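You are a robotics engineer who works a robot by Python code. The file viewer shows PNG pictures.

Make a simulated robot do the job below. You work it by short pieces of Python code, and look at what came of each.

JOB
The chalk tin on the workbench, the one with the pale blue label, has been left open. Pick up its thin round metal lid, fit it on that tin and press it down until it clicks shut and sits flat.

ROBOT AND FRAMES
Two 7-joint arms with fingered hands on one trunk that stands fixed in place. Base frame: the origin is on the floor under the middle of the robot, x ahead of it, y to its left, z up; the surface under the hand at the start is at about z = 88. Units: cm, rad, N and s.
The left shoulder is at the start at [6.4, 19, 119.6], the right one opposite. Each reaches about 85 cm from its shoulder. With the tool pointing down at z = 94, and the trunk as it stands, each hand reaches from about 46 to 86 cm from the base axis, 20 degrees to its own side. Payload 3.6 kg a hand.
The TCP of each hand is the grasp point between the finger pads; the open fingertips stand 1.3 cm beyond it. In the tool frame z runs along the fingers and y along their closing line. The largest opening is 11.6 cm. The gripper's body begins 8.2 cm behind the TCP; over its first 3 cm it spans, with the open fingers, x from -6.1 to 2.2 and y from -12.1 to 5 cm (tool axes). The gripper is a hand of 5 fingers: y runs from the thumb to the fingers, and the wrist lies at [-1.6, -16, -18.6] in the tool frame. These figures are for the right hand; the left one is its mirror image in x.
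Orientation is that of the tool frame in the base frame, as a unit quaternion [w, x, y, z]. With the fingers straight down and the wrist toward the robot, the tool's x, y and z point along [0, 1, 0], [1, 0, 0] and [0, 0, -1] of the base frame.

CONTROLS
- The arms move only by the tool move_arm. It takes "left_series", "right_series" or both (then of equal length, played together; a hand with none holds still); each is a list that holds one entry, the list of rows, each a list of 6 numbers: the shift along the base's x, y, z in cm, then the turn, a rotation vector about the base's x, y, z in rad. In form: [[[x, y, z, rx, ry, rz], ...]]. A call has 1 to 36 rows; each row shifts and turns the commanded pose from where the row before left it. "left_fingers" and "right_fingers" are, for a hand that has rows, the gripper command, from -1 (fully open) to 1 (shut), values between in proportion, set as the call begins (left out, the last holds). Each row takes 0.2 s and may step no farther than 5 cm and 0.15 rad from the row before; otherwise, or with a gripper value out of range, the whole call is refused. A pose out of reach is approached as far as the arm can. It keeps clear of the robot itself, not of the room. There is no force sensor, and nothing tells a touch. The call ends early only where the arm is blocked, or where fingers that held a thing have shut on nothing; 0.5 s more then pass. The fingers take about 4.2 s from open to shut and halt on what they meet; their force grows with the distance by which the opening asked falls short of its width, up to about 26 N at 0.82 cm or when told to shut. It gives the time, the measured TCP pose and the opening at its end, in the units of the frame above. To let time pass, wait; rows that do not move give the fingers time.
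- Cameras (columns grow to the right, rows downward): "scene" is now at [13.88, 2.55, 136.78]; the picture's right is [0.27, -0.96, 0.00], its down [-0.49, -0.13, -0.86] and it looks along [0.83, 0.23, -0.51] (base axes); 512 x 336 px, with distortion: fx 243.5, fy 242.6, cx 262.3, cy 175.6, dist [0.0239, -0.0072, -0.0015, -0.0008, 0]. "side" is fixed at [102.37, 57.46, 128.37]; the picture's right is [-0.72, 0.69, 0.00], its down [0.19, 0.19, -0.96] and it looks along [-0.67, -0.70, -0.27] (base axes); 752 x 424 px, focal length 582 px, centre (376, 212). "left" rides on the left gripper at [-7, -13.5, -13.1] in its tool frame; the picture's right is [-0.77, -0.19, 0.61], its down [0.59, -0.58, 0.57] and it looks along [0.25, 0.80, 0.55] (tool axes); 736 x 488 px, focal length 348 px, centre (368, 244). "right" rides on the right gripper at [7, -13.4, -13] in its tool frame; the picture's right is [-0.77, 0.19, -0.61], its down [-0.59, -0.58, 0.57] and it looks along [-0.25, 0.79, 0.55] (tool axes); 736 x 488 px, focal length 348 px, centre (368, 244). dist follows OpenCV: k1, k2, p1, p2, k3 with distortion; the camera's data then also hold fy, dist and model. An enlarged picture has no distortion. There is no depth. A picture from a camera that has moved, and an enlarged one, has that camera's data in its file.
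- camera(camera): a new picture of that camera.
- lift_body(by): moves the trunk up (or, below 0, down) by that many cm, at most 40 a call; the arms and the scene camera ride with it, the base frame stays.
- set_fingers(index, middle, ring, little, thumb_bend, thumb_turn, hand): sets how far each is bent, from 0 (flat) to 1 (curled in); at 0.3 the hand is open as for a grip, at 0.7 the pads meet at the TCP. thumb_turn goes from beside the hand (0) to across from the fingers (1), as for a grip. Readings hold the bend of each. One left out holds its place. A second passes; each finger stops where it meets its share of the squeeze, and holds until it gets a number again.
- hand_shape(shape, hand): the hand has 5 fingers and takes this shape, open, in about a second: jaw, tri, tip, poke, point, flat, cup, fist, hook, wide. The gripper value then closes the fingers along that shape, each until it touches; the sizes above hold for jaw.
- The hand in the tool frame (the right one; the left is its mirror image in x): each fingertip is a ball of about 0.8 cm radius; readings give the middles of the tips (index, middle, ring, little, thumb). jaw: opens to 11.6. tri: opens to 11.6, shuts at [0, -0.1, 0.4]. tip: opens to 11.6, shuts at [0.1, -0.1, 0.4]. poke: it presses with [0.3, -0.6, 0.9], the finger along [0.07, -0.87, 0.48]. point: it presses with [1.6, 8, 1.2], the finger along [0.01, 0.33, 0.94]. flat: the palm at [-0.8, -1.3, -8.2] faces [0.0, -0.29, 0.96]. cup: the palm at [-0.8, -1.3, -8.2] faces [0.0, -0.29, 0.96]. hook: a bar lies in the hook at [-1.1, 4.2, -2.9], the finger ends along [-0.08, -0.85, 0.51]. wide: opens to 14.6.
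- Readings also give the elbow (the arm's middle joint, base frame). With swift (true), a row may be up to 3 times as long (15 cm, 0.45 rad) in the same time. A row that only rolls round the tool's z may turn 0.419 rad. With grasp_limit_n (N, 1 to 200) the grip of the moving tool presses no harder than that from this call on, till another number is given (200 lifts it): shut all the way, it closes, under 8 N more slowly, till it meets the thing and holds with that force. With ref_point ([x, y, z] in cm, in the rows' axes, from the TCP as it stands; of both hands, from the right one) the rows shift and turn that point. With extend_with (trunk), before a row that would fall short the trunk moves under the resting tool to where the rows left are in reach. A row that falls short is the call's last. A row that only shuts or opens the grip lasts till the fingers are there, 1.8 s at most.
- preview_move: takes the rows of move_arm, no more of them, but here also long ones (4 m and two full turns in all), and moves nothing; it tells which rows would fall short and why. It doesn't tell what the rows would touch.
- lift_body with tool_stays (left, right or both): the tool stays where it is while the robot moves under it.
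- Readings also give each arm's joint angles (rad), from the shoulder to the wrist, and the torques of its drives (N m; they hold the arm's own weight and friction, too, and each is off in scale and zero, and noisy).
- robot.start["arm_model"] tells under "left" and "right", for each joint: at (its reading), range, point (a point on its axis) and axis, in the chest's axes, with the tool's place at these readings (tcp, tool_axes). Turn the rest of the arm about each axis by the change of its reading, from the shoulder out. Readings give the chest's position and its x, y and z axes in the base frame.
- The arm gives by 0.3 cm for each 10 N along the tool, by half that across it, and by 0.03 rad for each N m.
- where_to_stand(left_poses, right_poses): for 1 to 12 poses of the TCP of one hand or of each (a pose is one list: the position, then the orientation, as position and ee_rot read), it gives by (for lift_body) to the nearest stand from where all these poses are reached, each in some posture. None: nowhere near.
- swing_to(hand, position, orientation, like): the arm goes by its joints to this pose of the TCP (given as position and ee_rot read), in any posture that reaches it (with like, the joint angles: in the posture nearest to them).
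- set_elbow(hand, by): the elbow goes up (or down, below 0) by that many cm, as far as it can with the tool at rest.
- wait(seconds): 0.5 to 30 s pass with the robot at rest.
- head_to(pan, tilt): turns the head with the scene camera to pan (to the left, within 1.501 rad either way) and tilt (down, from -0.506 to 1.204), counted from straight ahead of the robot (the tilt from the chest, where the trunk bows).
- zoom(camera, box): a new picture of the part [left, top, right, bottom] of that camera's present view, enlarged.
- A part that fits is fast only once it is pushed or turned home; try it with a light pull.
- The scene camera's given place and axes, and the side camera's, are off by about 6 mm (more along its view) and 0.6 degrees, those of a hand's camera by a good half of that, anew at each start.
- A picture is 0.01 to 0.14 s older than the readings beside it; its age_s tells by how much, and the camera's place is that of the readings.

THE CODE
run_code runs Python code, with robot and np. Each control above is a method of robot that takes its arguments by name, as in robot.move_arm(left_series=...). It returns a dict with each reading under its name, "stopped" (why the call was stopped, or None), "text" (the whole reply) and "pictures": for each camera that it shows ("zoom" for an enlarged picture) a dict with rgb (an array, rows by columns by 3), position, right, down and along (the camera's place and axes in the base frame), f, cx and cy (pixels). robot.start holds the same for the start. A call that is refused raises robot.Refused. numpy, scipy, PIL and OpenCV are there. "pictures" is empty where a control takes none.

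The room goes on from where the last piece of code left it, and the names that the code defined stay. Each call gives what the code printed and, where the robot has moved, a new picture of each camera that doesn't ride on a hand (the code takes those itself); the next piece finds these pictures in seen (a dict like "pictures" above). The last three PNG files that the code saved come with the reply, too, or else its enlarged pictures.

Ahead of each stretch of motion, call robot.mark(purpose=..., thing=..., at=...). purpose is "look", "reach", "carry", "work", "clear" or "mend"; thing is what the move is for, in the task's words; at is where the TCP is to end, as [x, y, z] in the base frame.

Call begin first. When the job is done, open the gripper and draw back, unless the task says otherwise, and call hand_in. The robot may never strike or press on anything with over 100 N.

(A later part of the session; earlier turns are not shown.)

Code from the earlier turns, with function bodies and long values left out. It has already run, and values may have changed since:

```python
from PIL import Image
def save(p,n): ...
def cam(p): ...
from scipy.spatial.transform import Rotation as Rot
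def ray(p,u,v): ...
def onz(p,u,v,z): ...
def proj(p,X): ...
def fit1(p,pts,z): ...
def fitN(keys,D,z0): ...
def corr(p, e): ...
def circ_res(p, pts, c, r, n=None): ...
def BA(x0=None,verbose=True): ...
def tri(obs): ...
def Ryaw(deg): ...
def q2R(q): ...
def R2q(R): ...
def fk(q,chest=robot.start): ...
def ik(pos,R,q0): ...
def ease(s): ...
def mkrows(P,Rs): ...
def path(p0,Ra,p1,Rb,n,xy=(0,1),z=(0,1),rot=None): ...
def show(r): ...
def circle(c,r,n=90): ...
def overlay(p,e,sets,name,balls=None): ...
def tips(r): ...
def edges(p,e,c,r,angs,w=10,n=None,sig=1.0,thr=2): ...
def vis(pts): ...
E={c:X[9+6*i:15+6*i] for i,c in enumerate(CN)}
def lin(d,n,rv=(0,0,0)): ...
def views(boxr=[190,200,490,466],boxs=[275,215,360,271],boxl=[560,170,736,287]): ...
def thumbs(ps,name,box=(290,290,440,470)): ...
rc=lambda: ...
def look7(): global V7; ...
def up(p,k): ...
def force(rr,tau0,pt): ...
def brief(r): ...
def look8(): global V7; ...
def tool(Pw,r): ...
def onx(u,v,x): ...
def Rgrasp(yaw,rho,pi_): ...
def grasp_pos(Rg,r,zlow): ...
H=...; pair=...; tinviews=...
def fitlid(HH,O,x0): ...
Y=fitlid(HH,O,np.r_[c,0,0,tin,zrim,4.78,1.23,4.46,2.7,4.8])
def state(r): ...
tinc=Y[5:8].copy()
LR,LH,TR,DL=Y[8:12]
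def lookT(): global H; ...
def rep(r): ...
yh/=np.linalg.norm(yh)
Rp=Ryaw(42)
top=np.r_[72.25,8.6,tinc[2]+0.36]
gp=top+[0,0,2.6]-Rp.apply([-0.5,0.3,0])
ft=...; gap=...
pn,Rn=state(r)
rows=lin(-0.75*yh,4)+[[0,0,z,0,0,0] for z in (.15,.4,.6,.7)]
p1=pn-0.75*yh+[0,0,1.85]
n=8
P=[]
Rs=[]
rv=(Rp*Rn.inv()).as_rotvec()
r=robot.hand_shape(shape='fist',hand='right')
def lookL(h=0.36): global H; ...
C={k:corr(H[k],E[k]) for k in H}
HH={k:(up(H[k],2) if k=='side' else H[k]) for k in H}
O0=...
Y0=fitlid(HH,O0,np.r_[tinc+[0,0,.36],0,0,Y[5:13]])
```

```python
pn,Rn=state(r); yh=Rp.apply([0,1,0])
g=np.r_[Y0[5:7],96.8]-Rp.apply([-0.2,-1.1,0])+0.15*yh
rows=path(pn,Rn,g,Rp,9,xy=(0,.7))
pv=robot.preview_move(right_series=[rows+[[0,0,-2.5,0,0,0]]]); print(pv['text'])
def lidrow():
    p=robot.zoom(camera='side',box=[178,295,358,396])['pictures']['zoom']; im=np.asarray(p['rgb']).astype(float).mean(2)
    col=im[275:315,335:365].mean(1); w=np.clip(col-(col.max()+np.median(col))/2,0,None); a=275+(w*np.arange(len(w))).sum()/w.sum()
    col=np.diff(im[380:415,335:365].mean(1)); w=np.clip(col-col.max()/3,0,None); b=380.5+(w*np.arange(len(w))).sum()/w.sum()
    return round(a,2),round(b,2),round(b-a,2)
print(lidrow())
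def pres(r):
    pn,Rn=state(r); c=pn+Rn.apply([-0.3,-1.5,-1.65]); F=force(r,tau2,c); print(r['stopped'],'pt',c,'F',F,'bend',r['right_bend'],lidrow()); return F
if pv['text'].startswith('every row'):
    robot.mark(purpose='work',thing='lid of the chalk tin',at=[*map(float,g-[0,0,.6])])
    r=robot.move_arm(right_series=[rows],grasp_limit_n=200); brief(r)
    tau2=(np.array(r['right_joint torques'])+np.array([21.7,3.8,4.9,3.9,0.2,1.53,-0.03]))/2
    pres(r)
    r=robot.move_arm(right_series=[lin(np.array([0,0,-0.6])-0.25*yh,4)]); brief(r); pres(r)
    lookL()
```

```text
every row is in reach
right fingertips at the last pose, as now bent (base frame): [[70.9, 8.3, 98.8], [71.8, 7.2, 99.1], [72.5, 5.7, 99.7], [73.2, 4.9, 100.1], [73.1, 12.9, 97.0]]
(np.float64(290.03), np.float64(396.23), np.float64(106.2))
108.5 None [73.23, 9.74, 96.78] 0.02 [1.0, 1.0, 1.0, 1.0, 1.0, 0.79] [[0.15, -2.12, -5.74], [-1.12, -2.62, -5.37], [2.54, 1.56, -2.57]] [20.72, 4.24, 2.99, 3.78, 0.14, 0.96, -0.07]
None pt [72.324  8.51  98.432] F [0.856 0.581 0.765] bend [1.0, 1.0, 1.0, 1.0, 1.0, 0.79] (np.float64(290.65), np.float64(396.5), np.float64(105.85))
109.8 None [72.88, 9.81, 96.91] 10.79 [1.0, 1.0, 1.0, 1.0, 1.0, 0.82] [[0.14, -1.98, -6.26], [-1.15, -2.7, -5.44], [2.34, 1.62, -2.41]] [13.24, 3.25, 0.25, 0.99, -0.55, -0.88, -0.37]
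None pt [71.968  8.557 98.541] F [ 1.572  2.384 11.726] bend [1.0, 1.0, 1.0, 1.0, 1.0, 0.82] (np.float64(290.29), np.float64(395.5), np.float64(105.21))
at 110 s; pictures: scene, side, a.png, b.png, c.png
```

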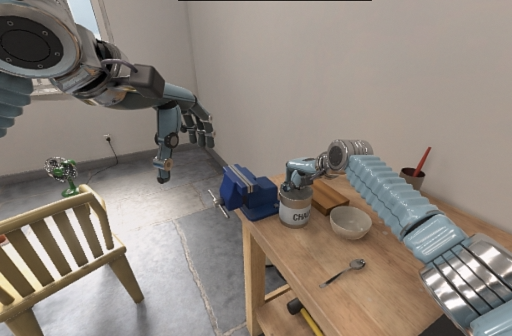

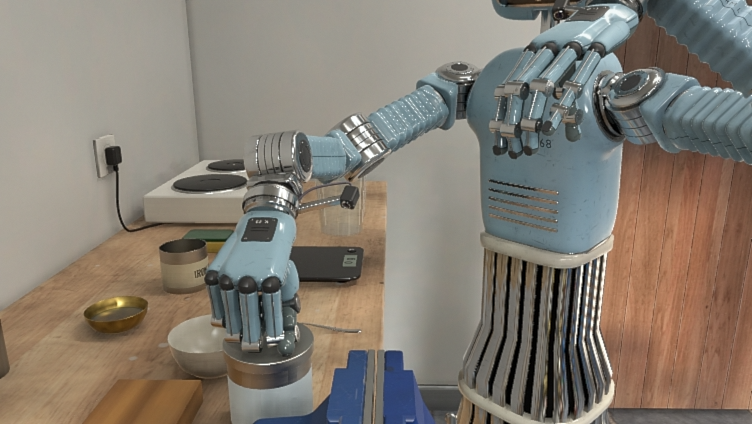

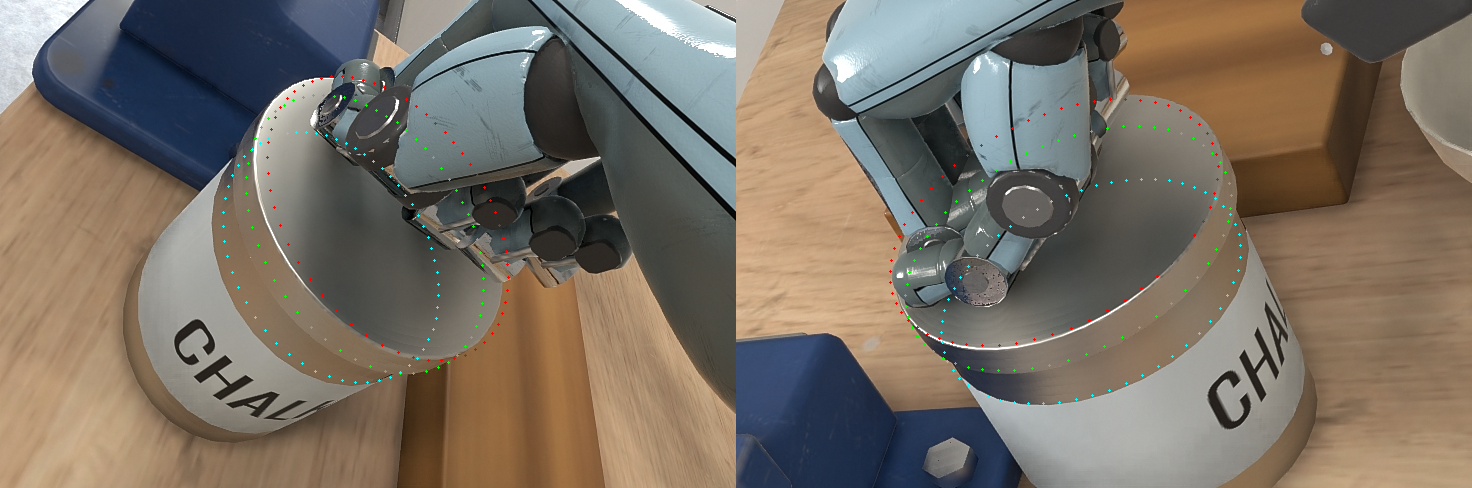

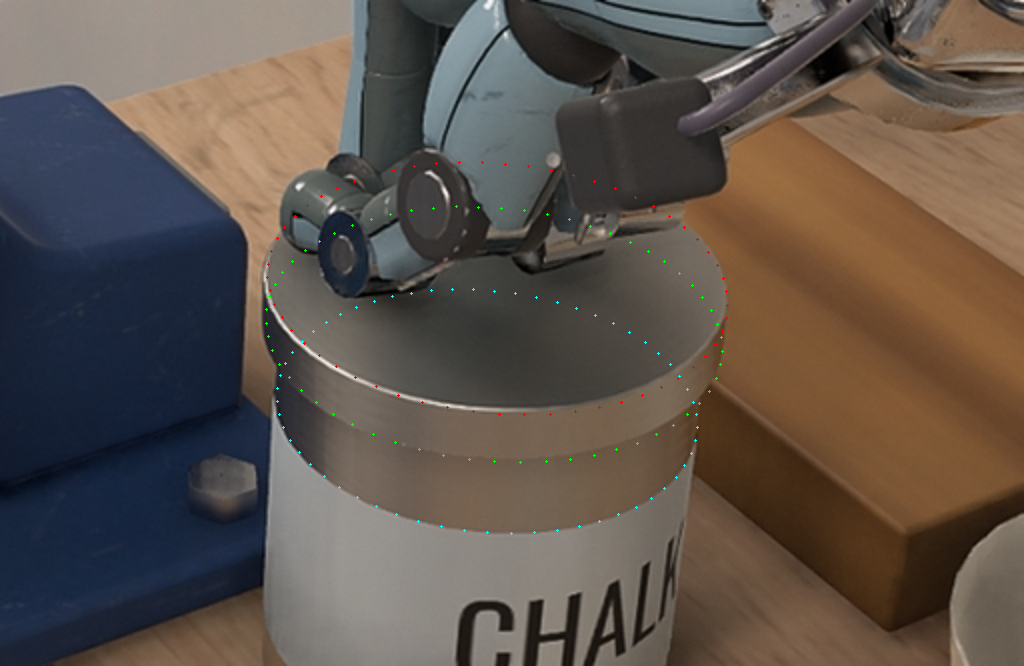

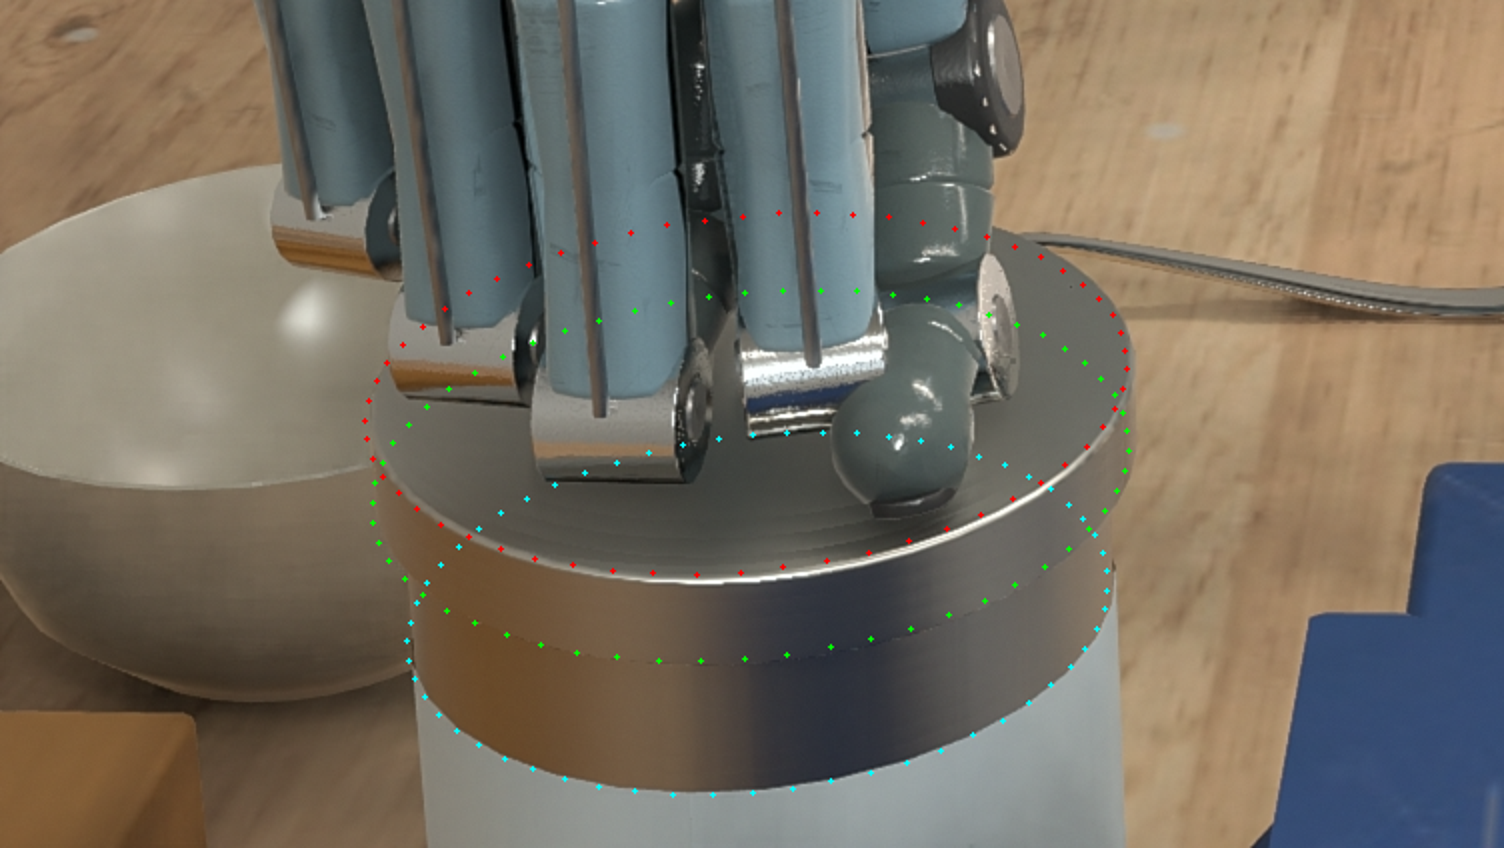

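```python
HH={k:(up(H[k],2) if k=='side' else H[k]) for k in H}
O1={
'side':dict(top=[(368,432),(1040,248),(1100,296),(1131,360),(1108,435),(1045,490),(950,535),(830,568),(700,582),(590,576),(490,546),(420,508),(380,466)],
 bot=[(390,565),(430,598),(505,635),(620,660),(745,662),(870,641),(965,611),(1045,572),(1112,505)],
 lab=[(420,683),(470,738),(550,771),(680,791),(780,787),(880,769),(980,731),(1050,685),(1100,628)]),
'scene':dict(top=[(262,275),(275,232),(695,232),(720,270),(727,305),(703,358),(630,398),(520,411),(420,397),(330,361),(278,315)],
 bot=[(272,355),(330,405),(420,443),(520,458),(620,446),(690,411)],
 lab=[(278,420),(320,471),(400,514),(500,532),(590,522),(660,486),(688,452)]),
'left':dict(top=[(157,268),(400,96),(440,101),(470,122),(484,160),(474,205),(440,256),(390,298),(320,335),(250,349),(195,337),(168,313)],
 lab=[(235,384),(265,397),(310,404),(360,397),(410,376),(460,341),(490,305),(510,260)]),
'right':dict(top=[(325,77),(290,84),(262,112),(253,160),(262,215),(290,280),(340,333),(400,358),(450,357),(490,335),(502,295)],
 lab=[(220,175),(212,210),(222,265),(250,320),(295,367),(345,384)])}
Y1=fitlid(HH,O1,np.r_[tinc+[0,0,.36],0,0,Y[5:13]])
Cs=corr(HH['side'],E['side'])
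for nm,u,v in (('mid PIP',615,483),('idx PIP',800,435),('thumb',905,515),('ring PIP',460,400)): P_=onz(Cs,u,v,98.3); print(nm,tool(P_,r),P_-Y1[:3])
print('lid centre in tool',tool(Y1[:3],r))
C={k:corr(H[k],E[k]) for k in H}
print('index DIP',tool(tri([(C['scene'],528,252),(C['right'],411,213)]),r))
```

```text
lid top [72.039  8.59  98.364] tilt deg [0.454 1.083] tin rim [72.049  8.591 98.031] lr,lh,tr,dl,lrb [4.824 1.159 4.481 2.826 4.814] rms 0.9656110435340951
lid bottom centre - rim centre [-0.019 -0.024 -0.825]
mid PIP [-1.499  1.51  -1.391] [ 2.966  1.099 -0.064]
idx PIP [ 0.48   0.136 -1.383] [ 0.62   1.646 -0.064]
thumb [ 2.233  1.979 -1.345] [ 0.812  4.183 -0.064]
ring PIP [-4.051 -0.395 -1.439] [ 3.264 -2.072 -0.064]
lid centre in tool [-0.325 -1.427 -1.473]
index DIP [ 0.926 -4.314 -4.244]
at 110 s; pictures: none, as the robot has not moved
```

```python
pn,Rn=state(r)
sh=Rp.apply([-0.65,-2.4,0])
robot.mark(purpose='work',thing='lid of the chalk tin',at=[*map(float,pn+sh-[0,0,.3])])
rows=[[0,0,.35,0,0,0],[0,0,.5,0,0,0],[*map(float,sh*.1+[0,0,.4]),0,0,0],[*map(float,sh*.3+[0,0,.1]),0,0,0],[*map(float,sh*.35),0,0,0],[*map(float,sh*.2-[0,0,.1]),0,0,0],[*map(float,sh*.05-[0,0,.3]),0,0,0],[0,0,-.35,0,0,0],[0,0,-.35,0,0,0],[0,0,-.3,0,0,0],[0,0,-.2,0,0,0]]
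r=robot.move_arm(right_series=[rows]); brief(r); F=pres(r)
for i in range(3):
    if r['stopped'] or F[2]>32 or np.hypot(*F[:2])>0.35*F[2]+1: break
    r=robot.move_arm(right_series=[[[0,0,-.2,0,0,0]]*2]); brief(r); F=pres(r)
lookL()
```

```text
112.5 None [71.37, 7.7, 96.92] 10.79 [1.0, 1.0, 1.0, 1.0, 1.0, 0.81] [[0.11, -2.15, -6.33], [-1.23, -2.68, -5.35], [2.43, 1.57, -2.42]] [10.92, 3.7, -0.32, -0.57, -0.9, -0.43, -0.38]
None pt [70.456  6.436 98.542] F [-4.823 -0.312 16.376] bend [1.0, 1.0, 1.0, 1.0, 1.0, 0.81] (np.float64(283.53), np.float64(394.88), np.float64(111.35))
113.4 None [71.43, 7.53, 96.76] 10.79 [1.0, 1.0, 1.0, 1.0, 1.0, 0.82] [[0.11, -2.15, -6.33], [-1.23, -2.68, -5.35], [2.32, 1.66, -2.64]] [9.35, 2.58, -1.76, -2.68, -1.25, -0.91, -0.56]
None pt [70.522  6.263 98.382] F [-7.008 -0.854 21.987] bend [1.0, 1.0, 1.0, 1.0, 1.0, 0.82] (np.float64(283.52), np.float64(395.5), np.float64(111.98))
114.3 None [71.39, 7.55, 96.74] 10.79 [1.0, 1.0, 1.0, 1.0, 1.0, 0.82] [[0.14, -2.25, -6.29], [-1.23, -2.68, -5.35], [2.28, 1.68, -2.7]] [5.17, 2.07, -2.98, -3.22, -1.51, -1.18, -0.65]
None pt [70.482  6.283 98.362] F [-9.056 -2.171 27.477] bend [1.0, 1.0, 1.0, 1.0, 1.0, 0.82] (np.float64(284.42), np.float64(396.5), np.float64(112.08))
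115.2 None [71.38, 7.54, 96.69] 10.79 [1.0, 1.0, 1.0, 1.0, 1.0, 0.82] [[0.22, -2.03, -6.3], [-1.06, -2.65, -5.38], [2.32, 1.85, -2.79]] [3.01, 1.22, -4.25, -4.0, -1.62, -1.71, -0.67]
None pt [70.473  6.26  98.303] F [-9.121 -2.698 31.387] bend [1.0, 1.0, 1.0, 1.0, 1.0, 0.82] (np.float64(285.54), np.float64(397.5), np.float64(111.96))
at 115 s; pictures: scene, side, a.png, b.png, c.png
```

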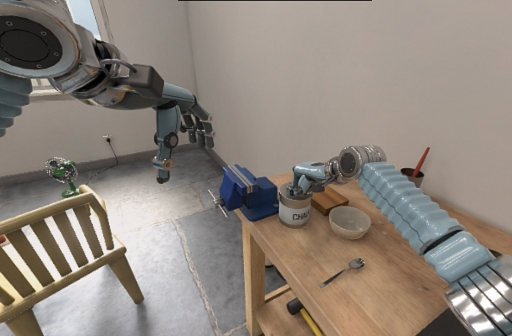

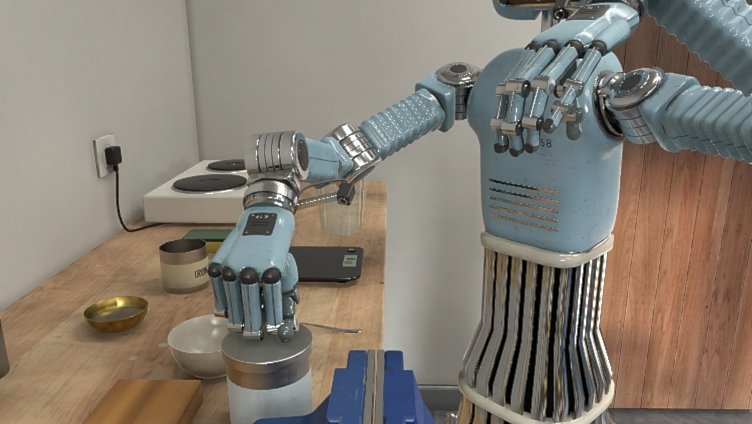

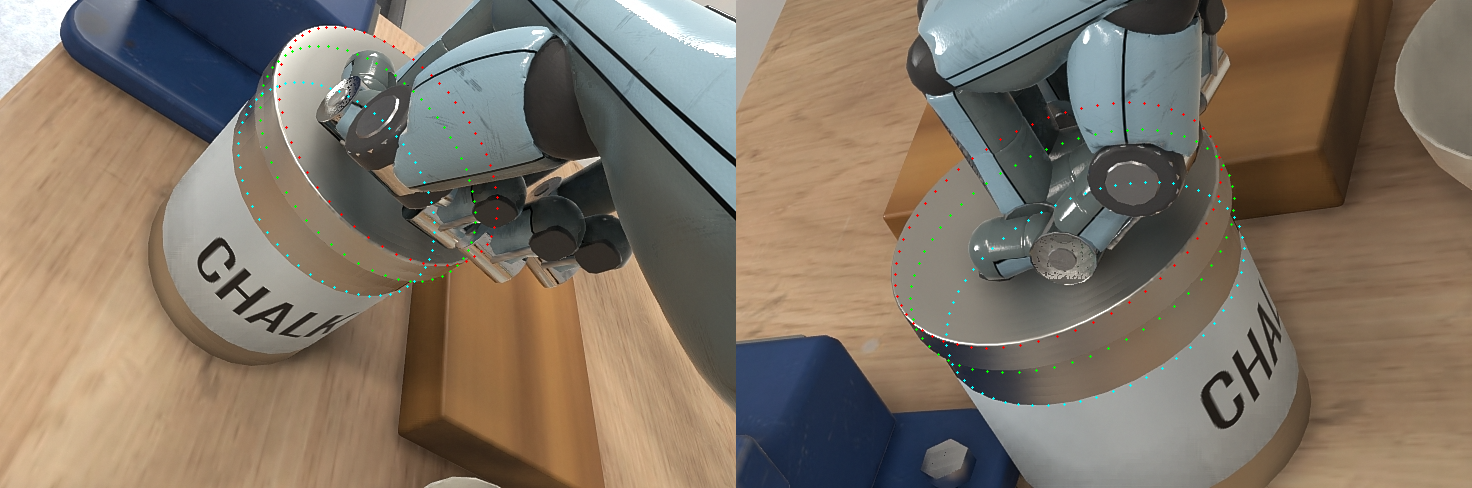

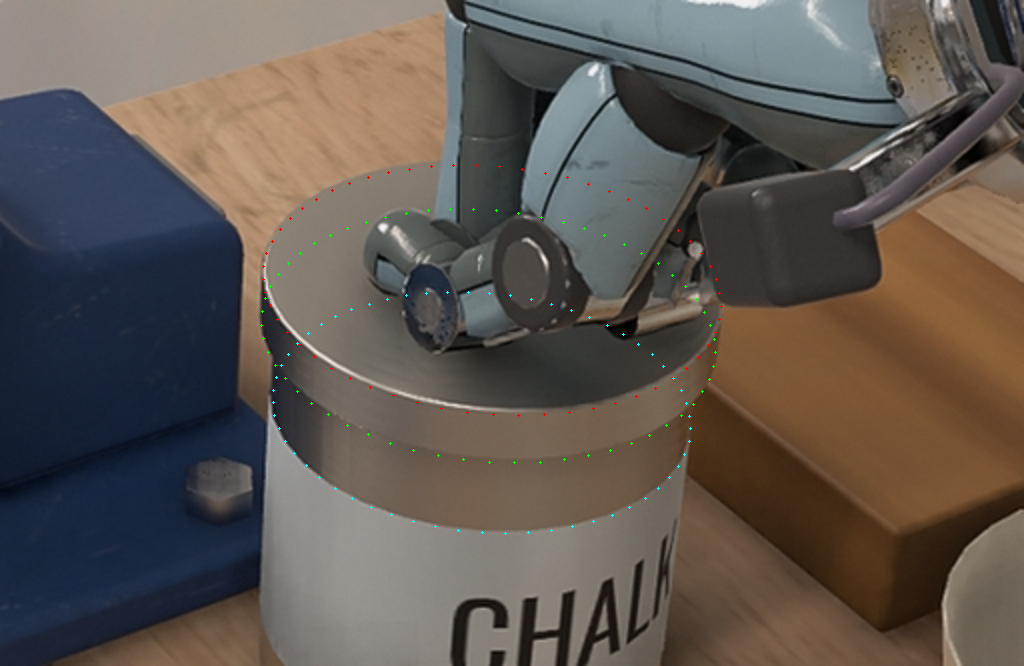

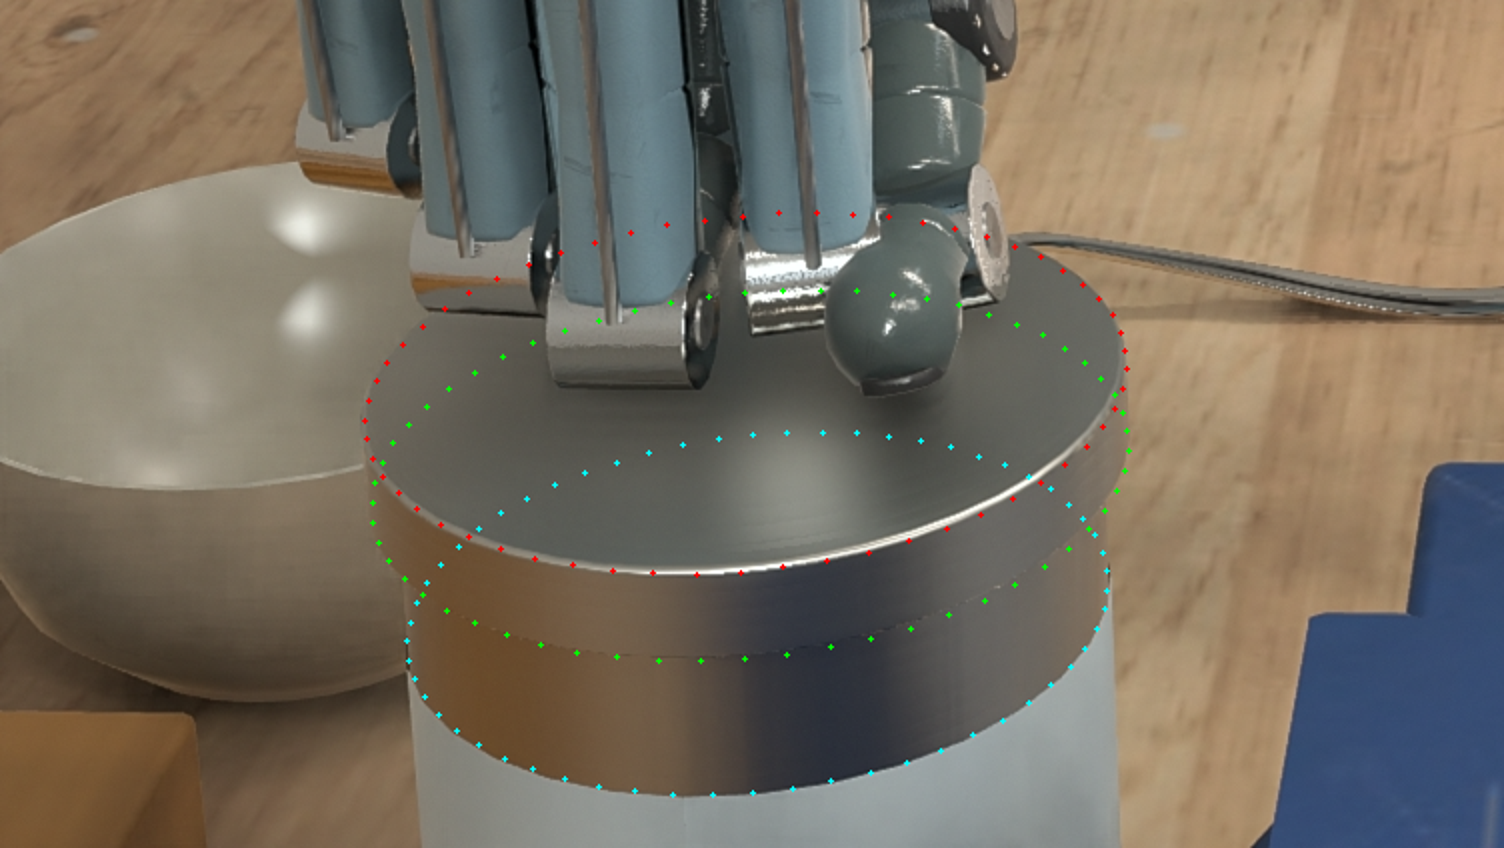

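```python
def pres(r):
    pn,Rn=state(r); c=pn+Rn.apply([0.4,1.0,-1.6]); F=force(r,tau2,c); print(r['stopped'],'pt',c,'F',F,lidrow()); return F
F=pres(r)
for i in range(4):
    if r['stopped'] or F[2]>49: break
    lat=np.clip(F[:2]*0.03,-.25,.25)
    r=robot.move_arm(right_series=[[[float(lat[0]/2),float(lat[1]/2),-.25,0,0,0]]*2]); brief(r); F=pres(r)
print(r['chest position'])
lookL()
```

```text
None pt [71.841  8.467 98.317] F [-10.925  -5.457  30.348] (np.float64(285.55), np.float64(397.5), np.float64(111.95))
116.1 None [71.35, 7.59, 96.55] 10.79 [1.0, 1.0, 1.0, 1.0, 1.0, 0.82] [[0.22, -2.03, -6.3], [-0.97, -2.74, -5.4], [2.32, 1.85, -2.79]] [-2.18, 0.29, -6.61, -5.6, -1.42, -3.51, -0.64]
None pt [71.801  8.511 98.183] F [-7.175 -4.864 36.486] (np.float64(285.25), np.float64(397.5), np.float64(112.25))
117.0 None [71.31, 7.58, 96.52] 10.79 [1.0, 1.0, 1.0, 1.0, 1.0, 0.81] [[0.22, -2.03, -6.3], [-1.08, -2.68, -5.3], [2.29, 1.92, -2.77]] [-6.26, -0.88, -9.24, -7.13, -1.04, -5.47, -0.7]
None pt [71.75   8.488 98.164] F [-1.194 -3.641 41.76 ] (np.float64(284.63), np.float64(397.09), np.float64(112.46))
117.9 None [71.31, 7.58, 96.5] 10.79 [1.0, 1.0, 1.0, 1.0, 1.0, 0.81] [[0.22, -2.03, -6.3], [-1.16, -2.62, -5.41], [2.29, 1.92, -2.77]] [-10.74, -0.23, -10.78, -9.25, -1.58, -6.66, -0.87]
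None pt [71.742  8.484 98.148] F [-1.401 -1.981 47.485] (np.float64(284.56), np.float64(396.91), np.float64(112.35))
118.7 stopped in row 2 (right hand): the arm was blocked; the commanded pose is now the measured one [71.59, 7.71, 96.82] 10.79 [1.0, 1.0, 1.0, 1.0, 1.0, 0.82] [[0.21, -2.16, -6.34], [-1.16, -2.62, -5.41], [2.3, 1.8, -2.72]] [17.42, 3.13, 1.88, 2.38, -0.1, 0.13, -0.12]
stopped in row 2 (right hand): the arm was blocked; the commanded pose is now the measured one pt [72.019  8.594 98.48 ] F [ 0.217 -0.102  6.154] (np.float64(277.09), np.float64(390.36), np.float64(113.26))
[2.7, -0.01, 119.02]
at 119 s; pictures: scene, side, a.png, b.png, c.png
```

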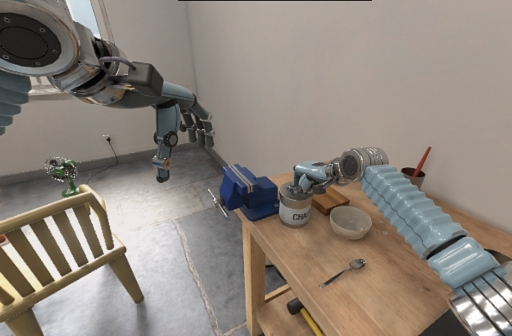

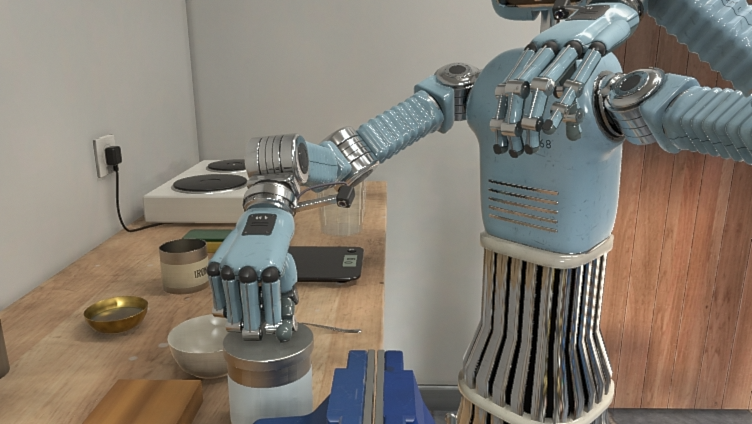

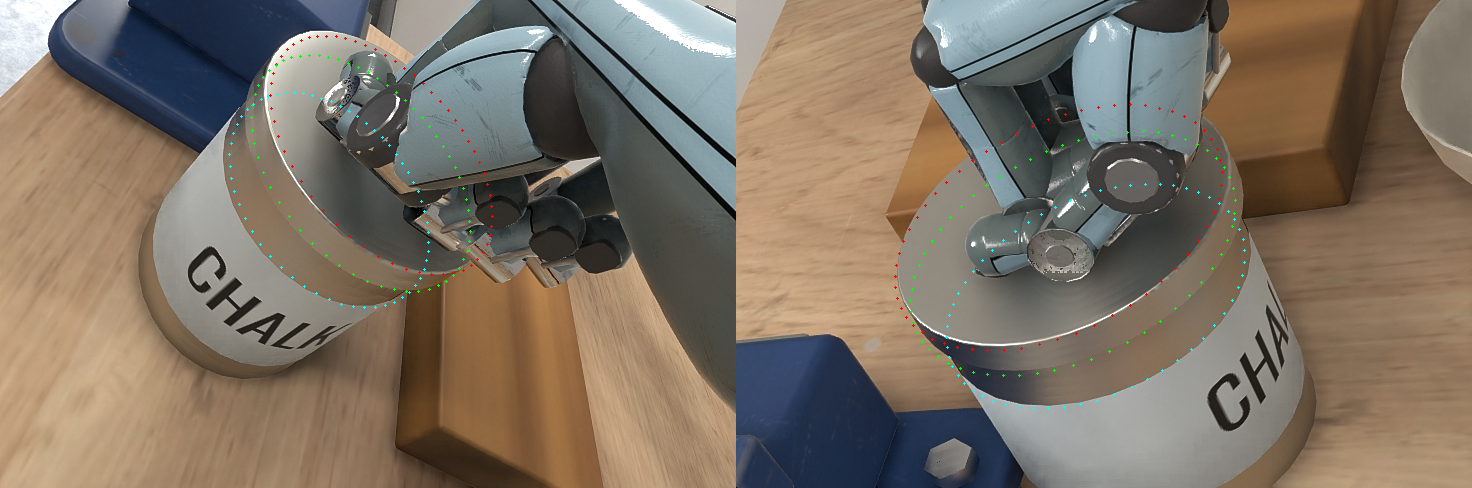

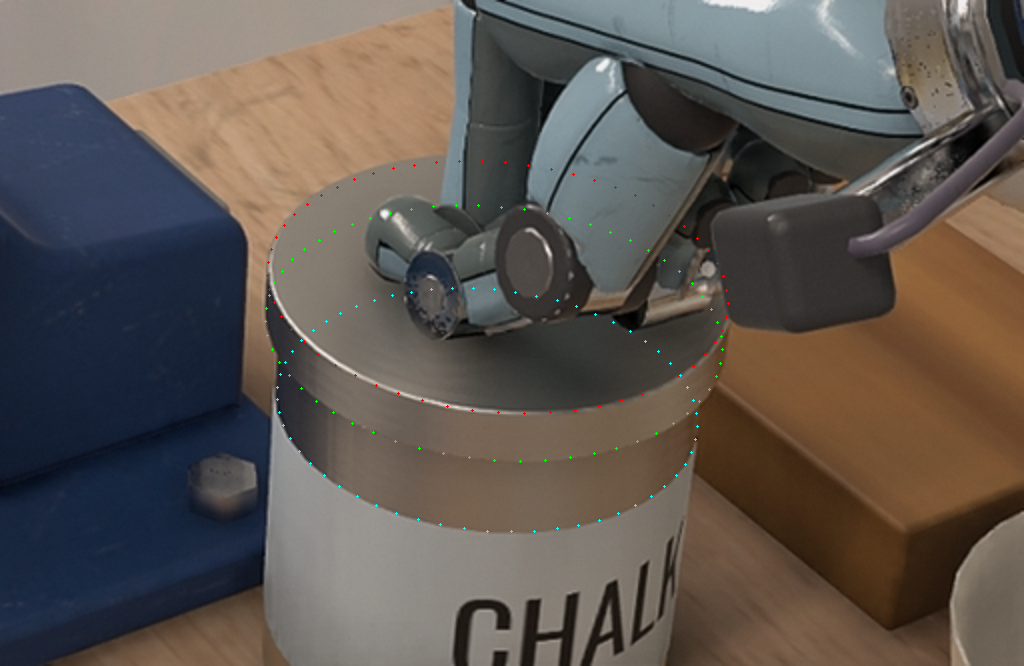

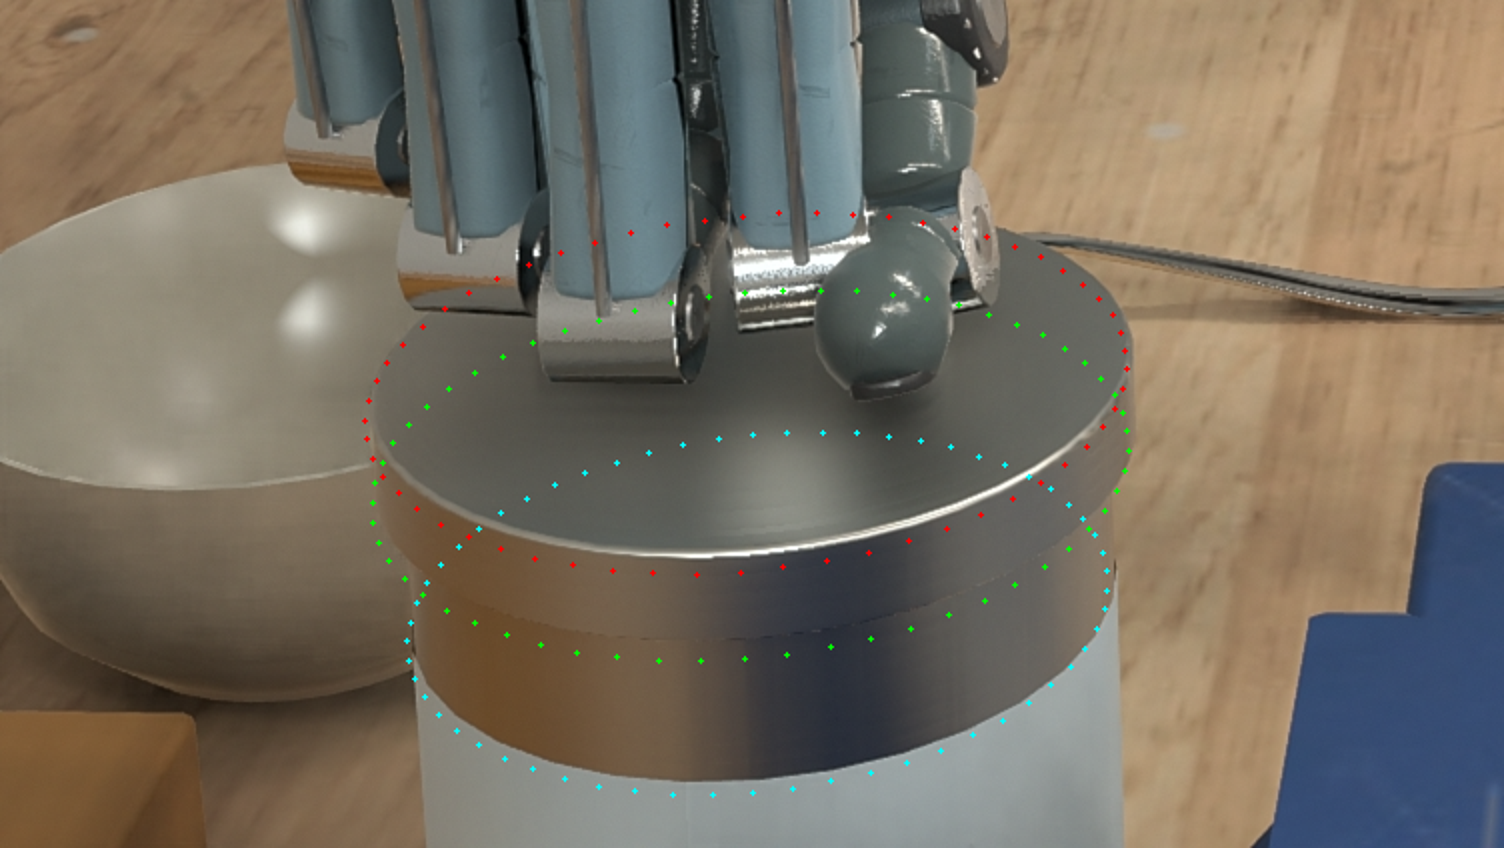

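```python
pn,Rn=state(r)
Rq=Rgrasp(42,0,-12); print(Rq.apply([0,1,0]))
gq=np.r_[72.25,8.55,96.9]-0.5*yh
robot.mark(purpose='reach',thing='lid of the chalk tin',at=[*map(float,gq)])
r=robot.move_arm(right_series=[path(pn,Rn,gq+[0,0,4.8],Rq,9,xy=(.3,1),z=(0,.9))],grasp_limit_n=200); brief(r)
r=robot.hand_shape(shape='tri',hand='right'); brief(r); print(lidrow())
lookL()
```

```text
[0.727 0.655 0.208]
121.2 None [72.06, 8.19, 101.27] 10.79 [1.0, 1.0, 1.0, 1.0, 1.0, 0.79] [[0.15, -2.17, -6.2], [-1.63, -2.8, -5.38], [2.64, 1.39, -1.96]] [21.14, 3.61, 4.69, 4.21, 0.12, 1.6, 0.01]
122.0 None [72.06, 8.18, 101.24] 10.29 [0.31, 0.33, 0.96, 0.97, 0.36, 0.95] [[0.73, 6.37, 0.17], [-1.19, 6.17, 0.62], [0.52, -6.39, 0.56]] [21.21, 3.49, 5.38, 4.63, 0.22, 1.73, -0.02]
(np.float64(279.7), np.float64(391.5), np.float64(111.8))
at 123 s; pictures: scene, side, a.png, b.png, c.png
```

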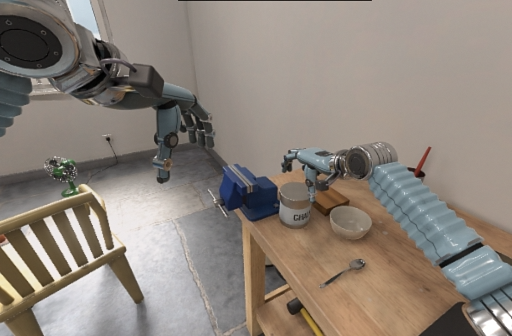

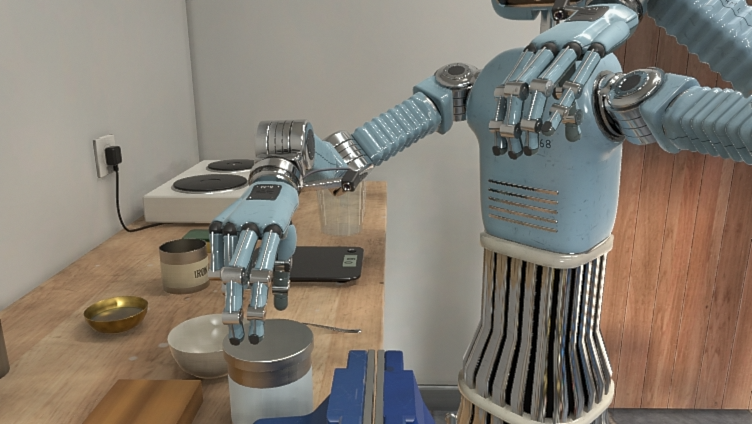

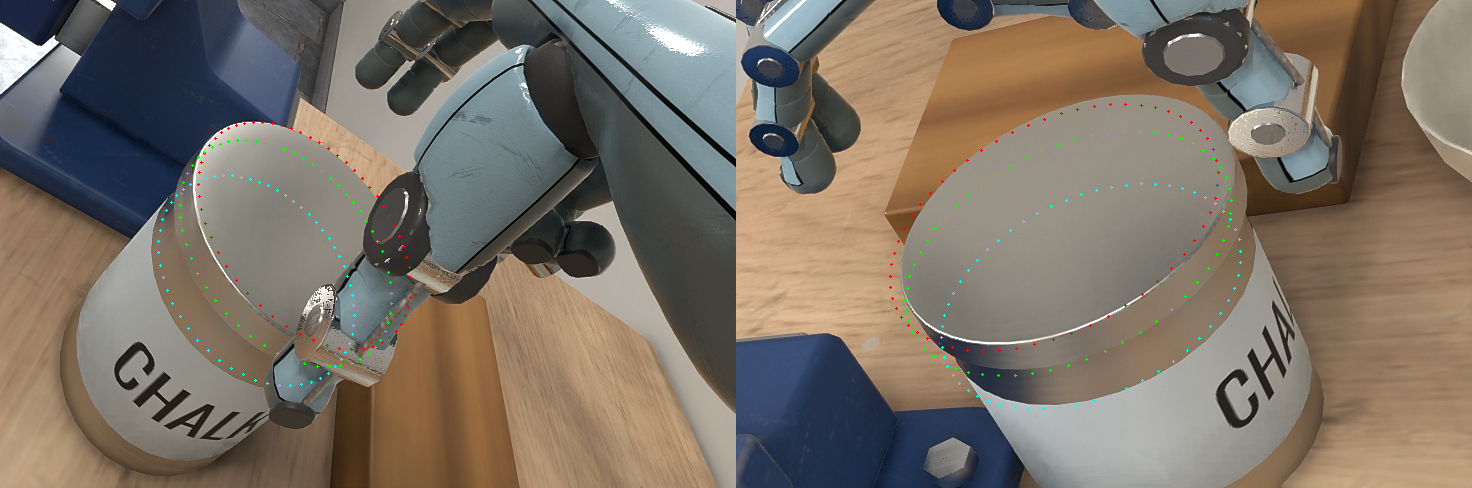

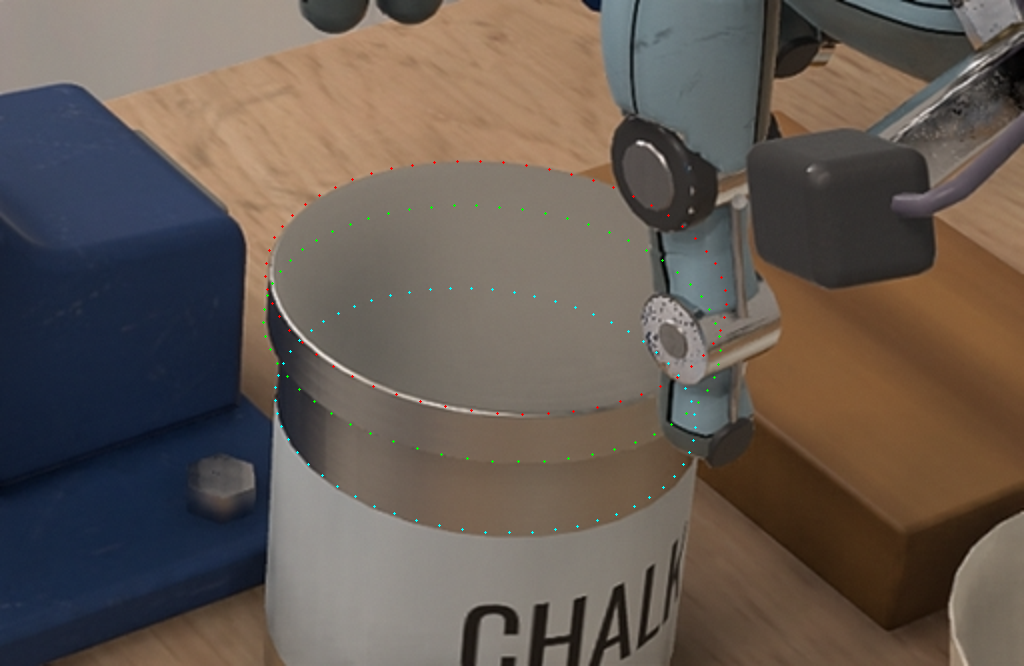

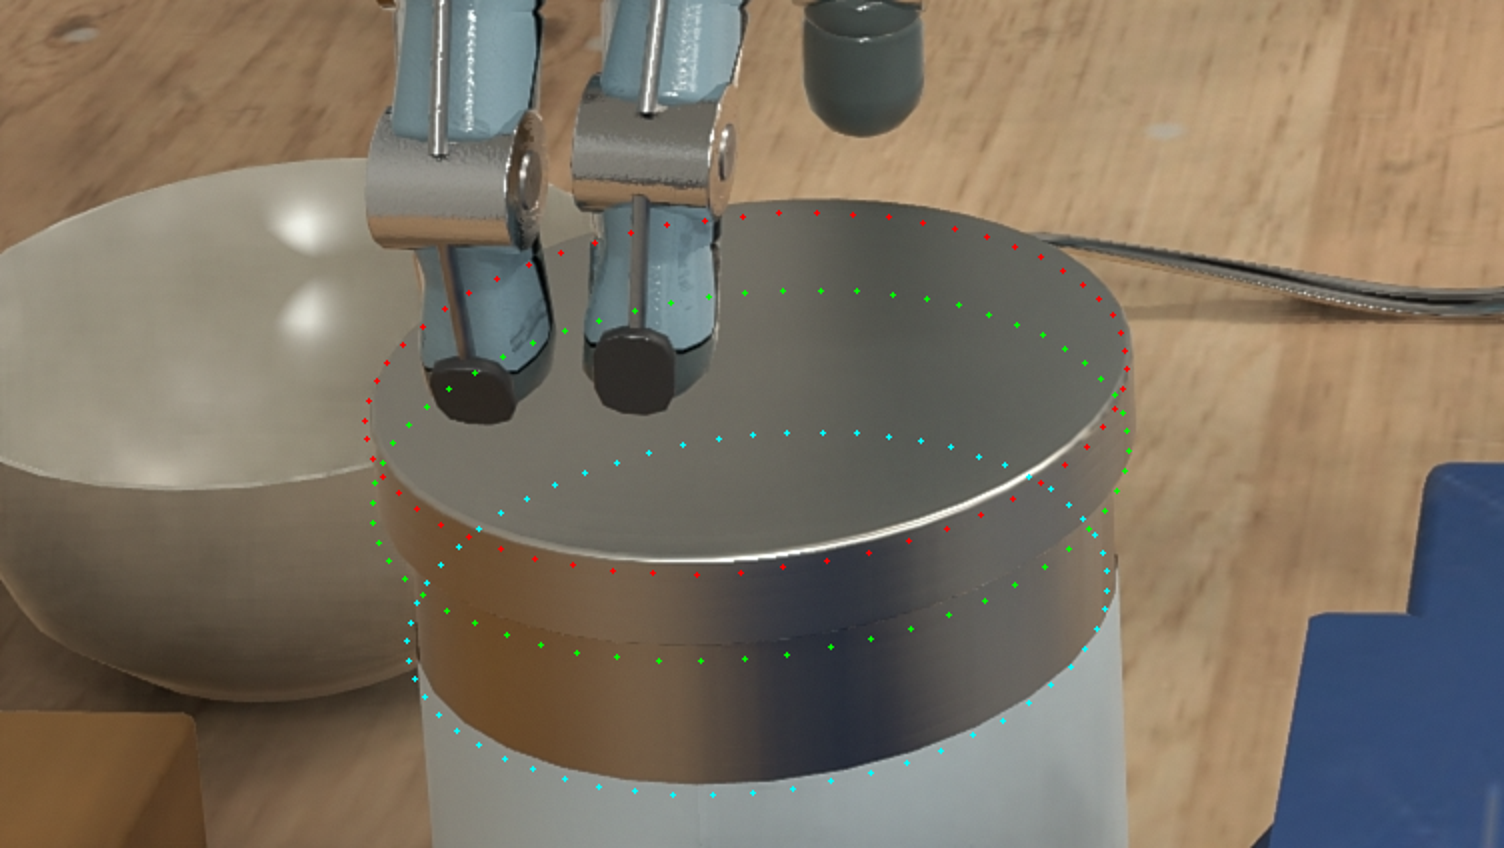

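```python
pn,Rn=state(r)
tinc=np.array([72.06,8.31,tinc[2]])
gq=np.r_[tinc[:2],97.0]-0.5*yh
robot.mark(purpose='reach',thing='lid of the chalk tin',at=[*map(float,gq)])
r=robot.move_arm(right_series=[path(pn,Rn,gq,Rq,9,xy=(0,.5))],grasp_limit_n=8); brief(r); print(tips(r),lidrow())
lookL()
```

```text
125.0 None [71.52, 7.87, 96.86] 10.7 [0.3, 0.3, 0.95, 0.96, 0.36, 0.97] [[0.99, 6.6, 0.39], [-0.93, 6.58, 0.37], [-0.02, -6.67, 0.42]] [20.9, 4.05, 5.2, 5.41, 0.14, 1.69, 0.12]
[[ 75.725  12.979  97.816]
 [ 76.989  11.534  97.845]
 [ 70.823   3.34  101.343]
 [ 71.072   2.335 102.158]
 [ 66.744   3.543  95.09 ]] (np.float64(304.34), np.float64(391.5), np.float64(87.16))
at 126 s; pictures: scene, side, a.png, b.png, c.png
```

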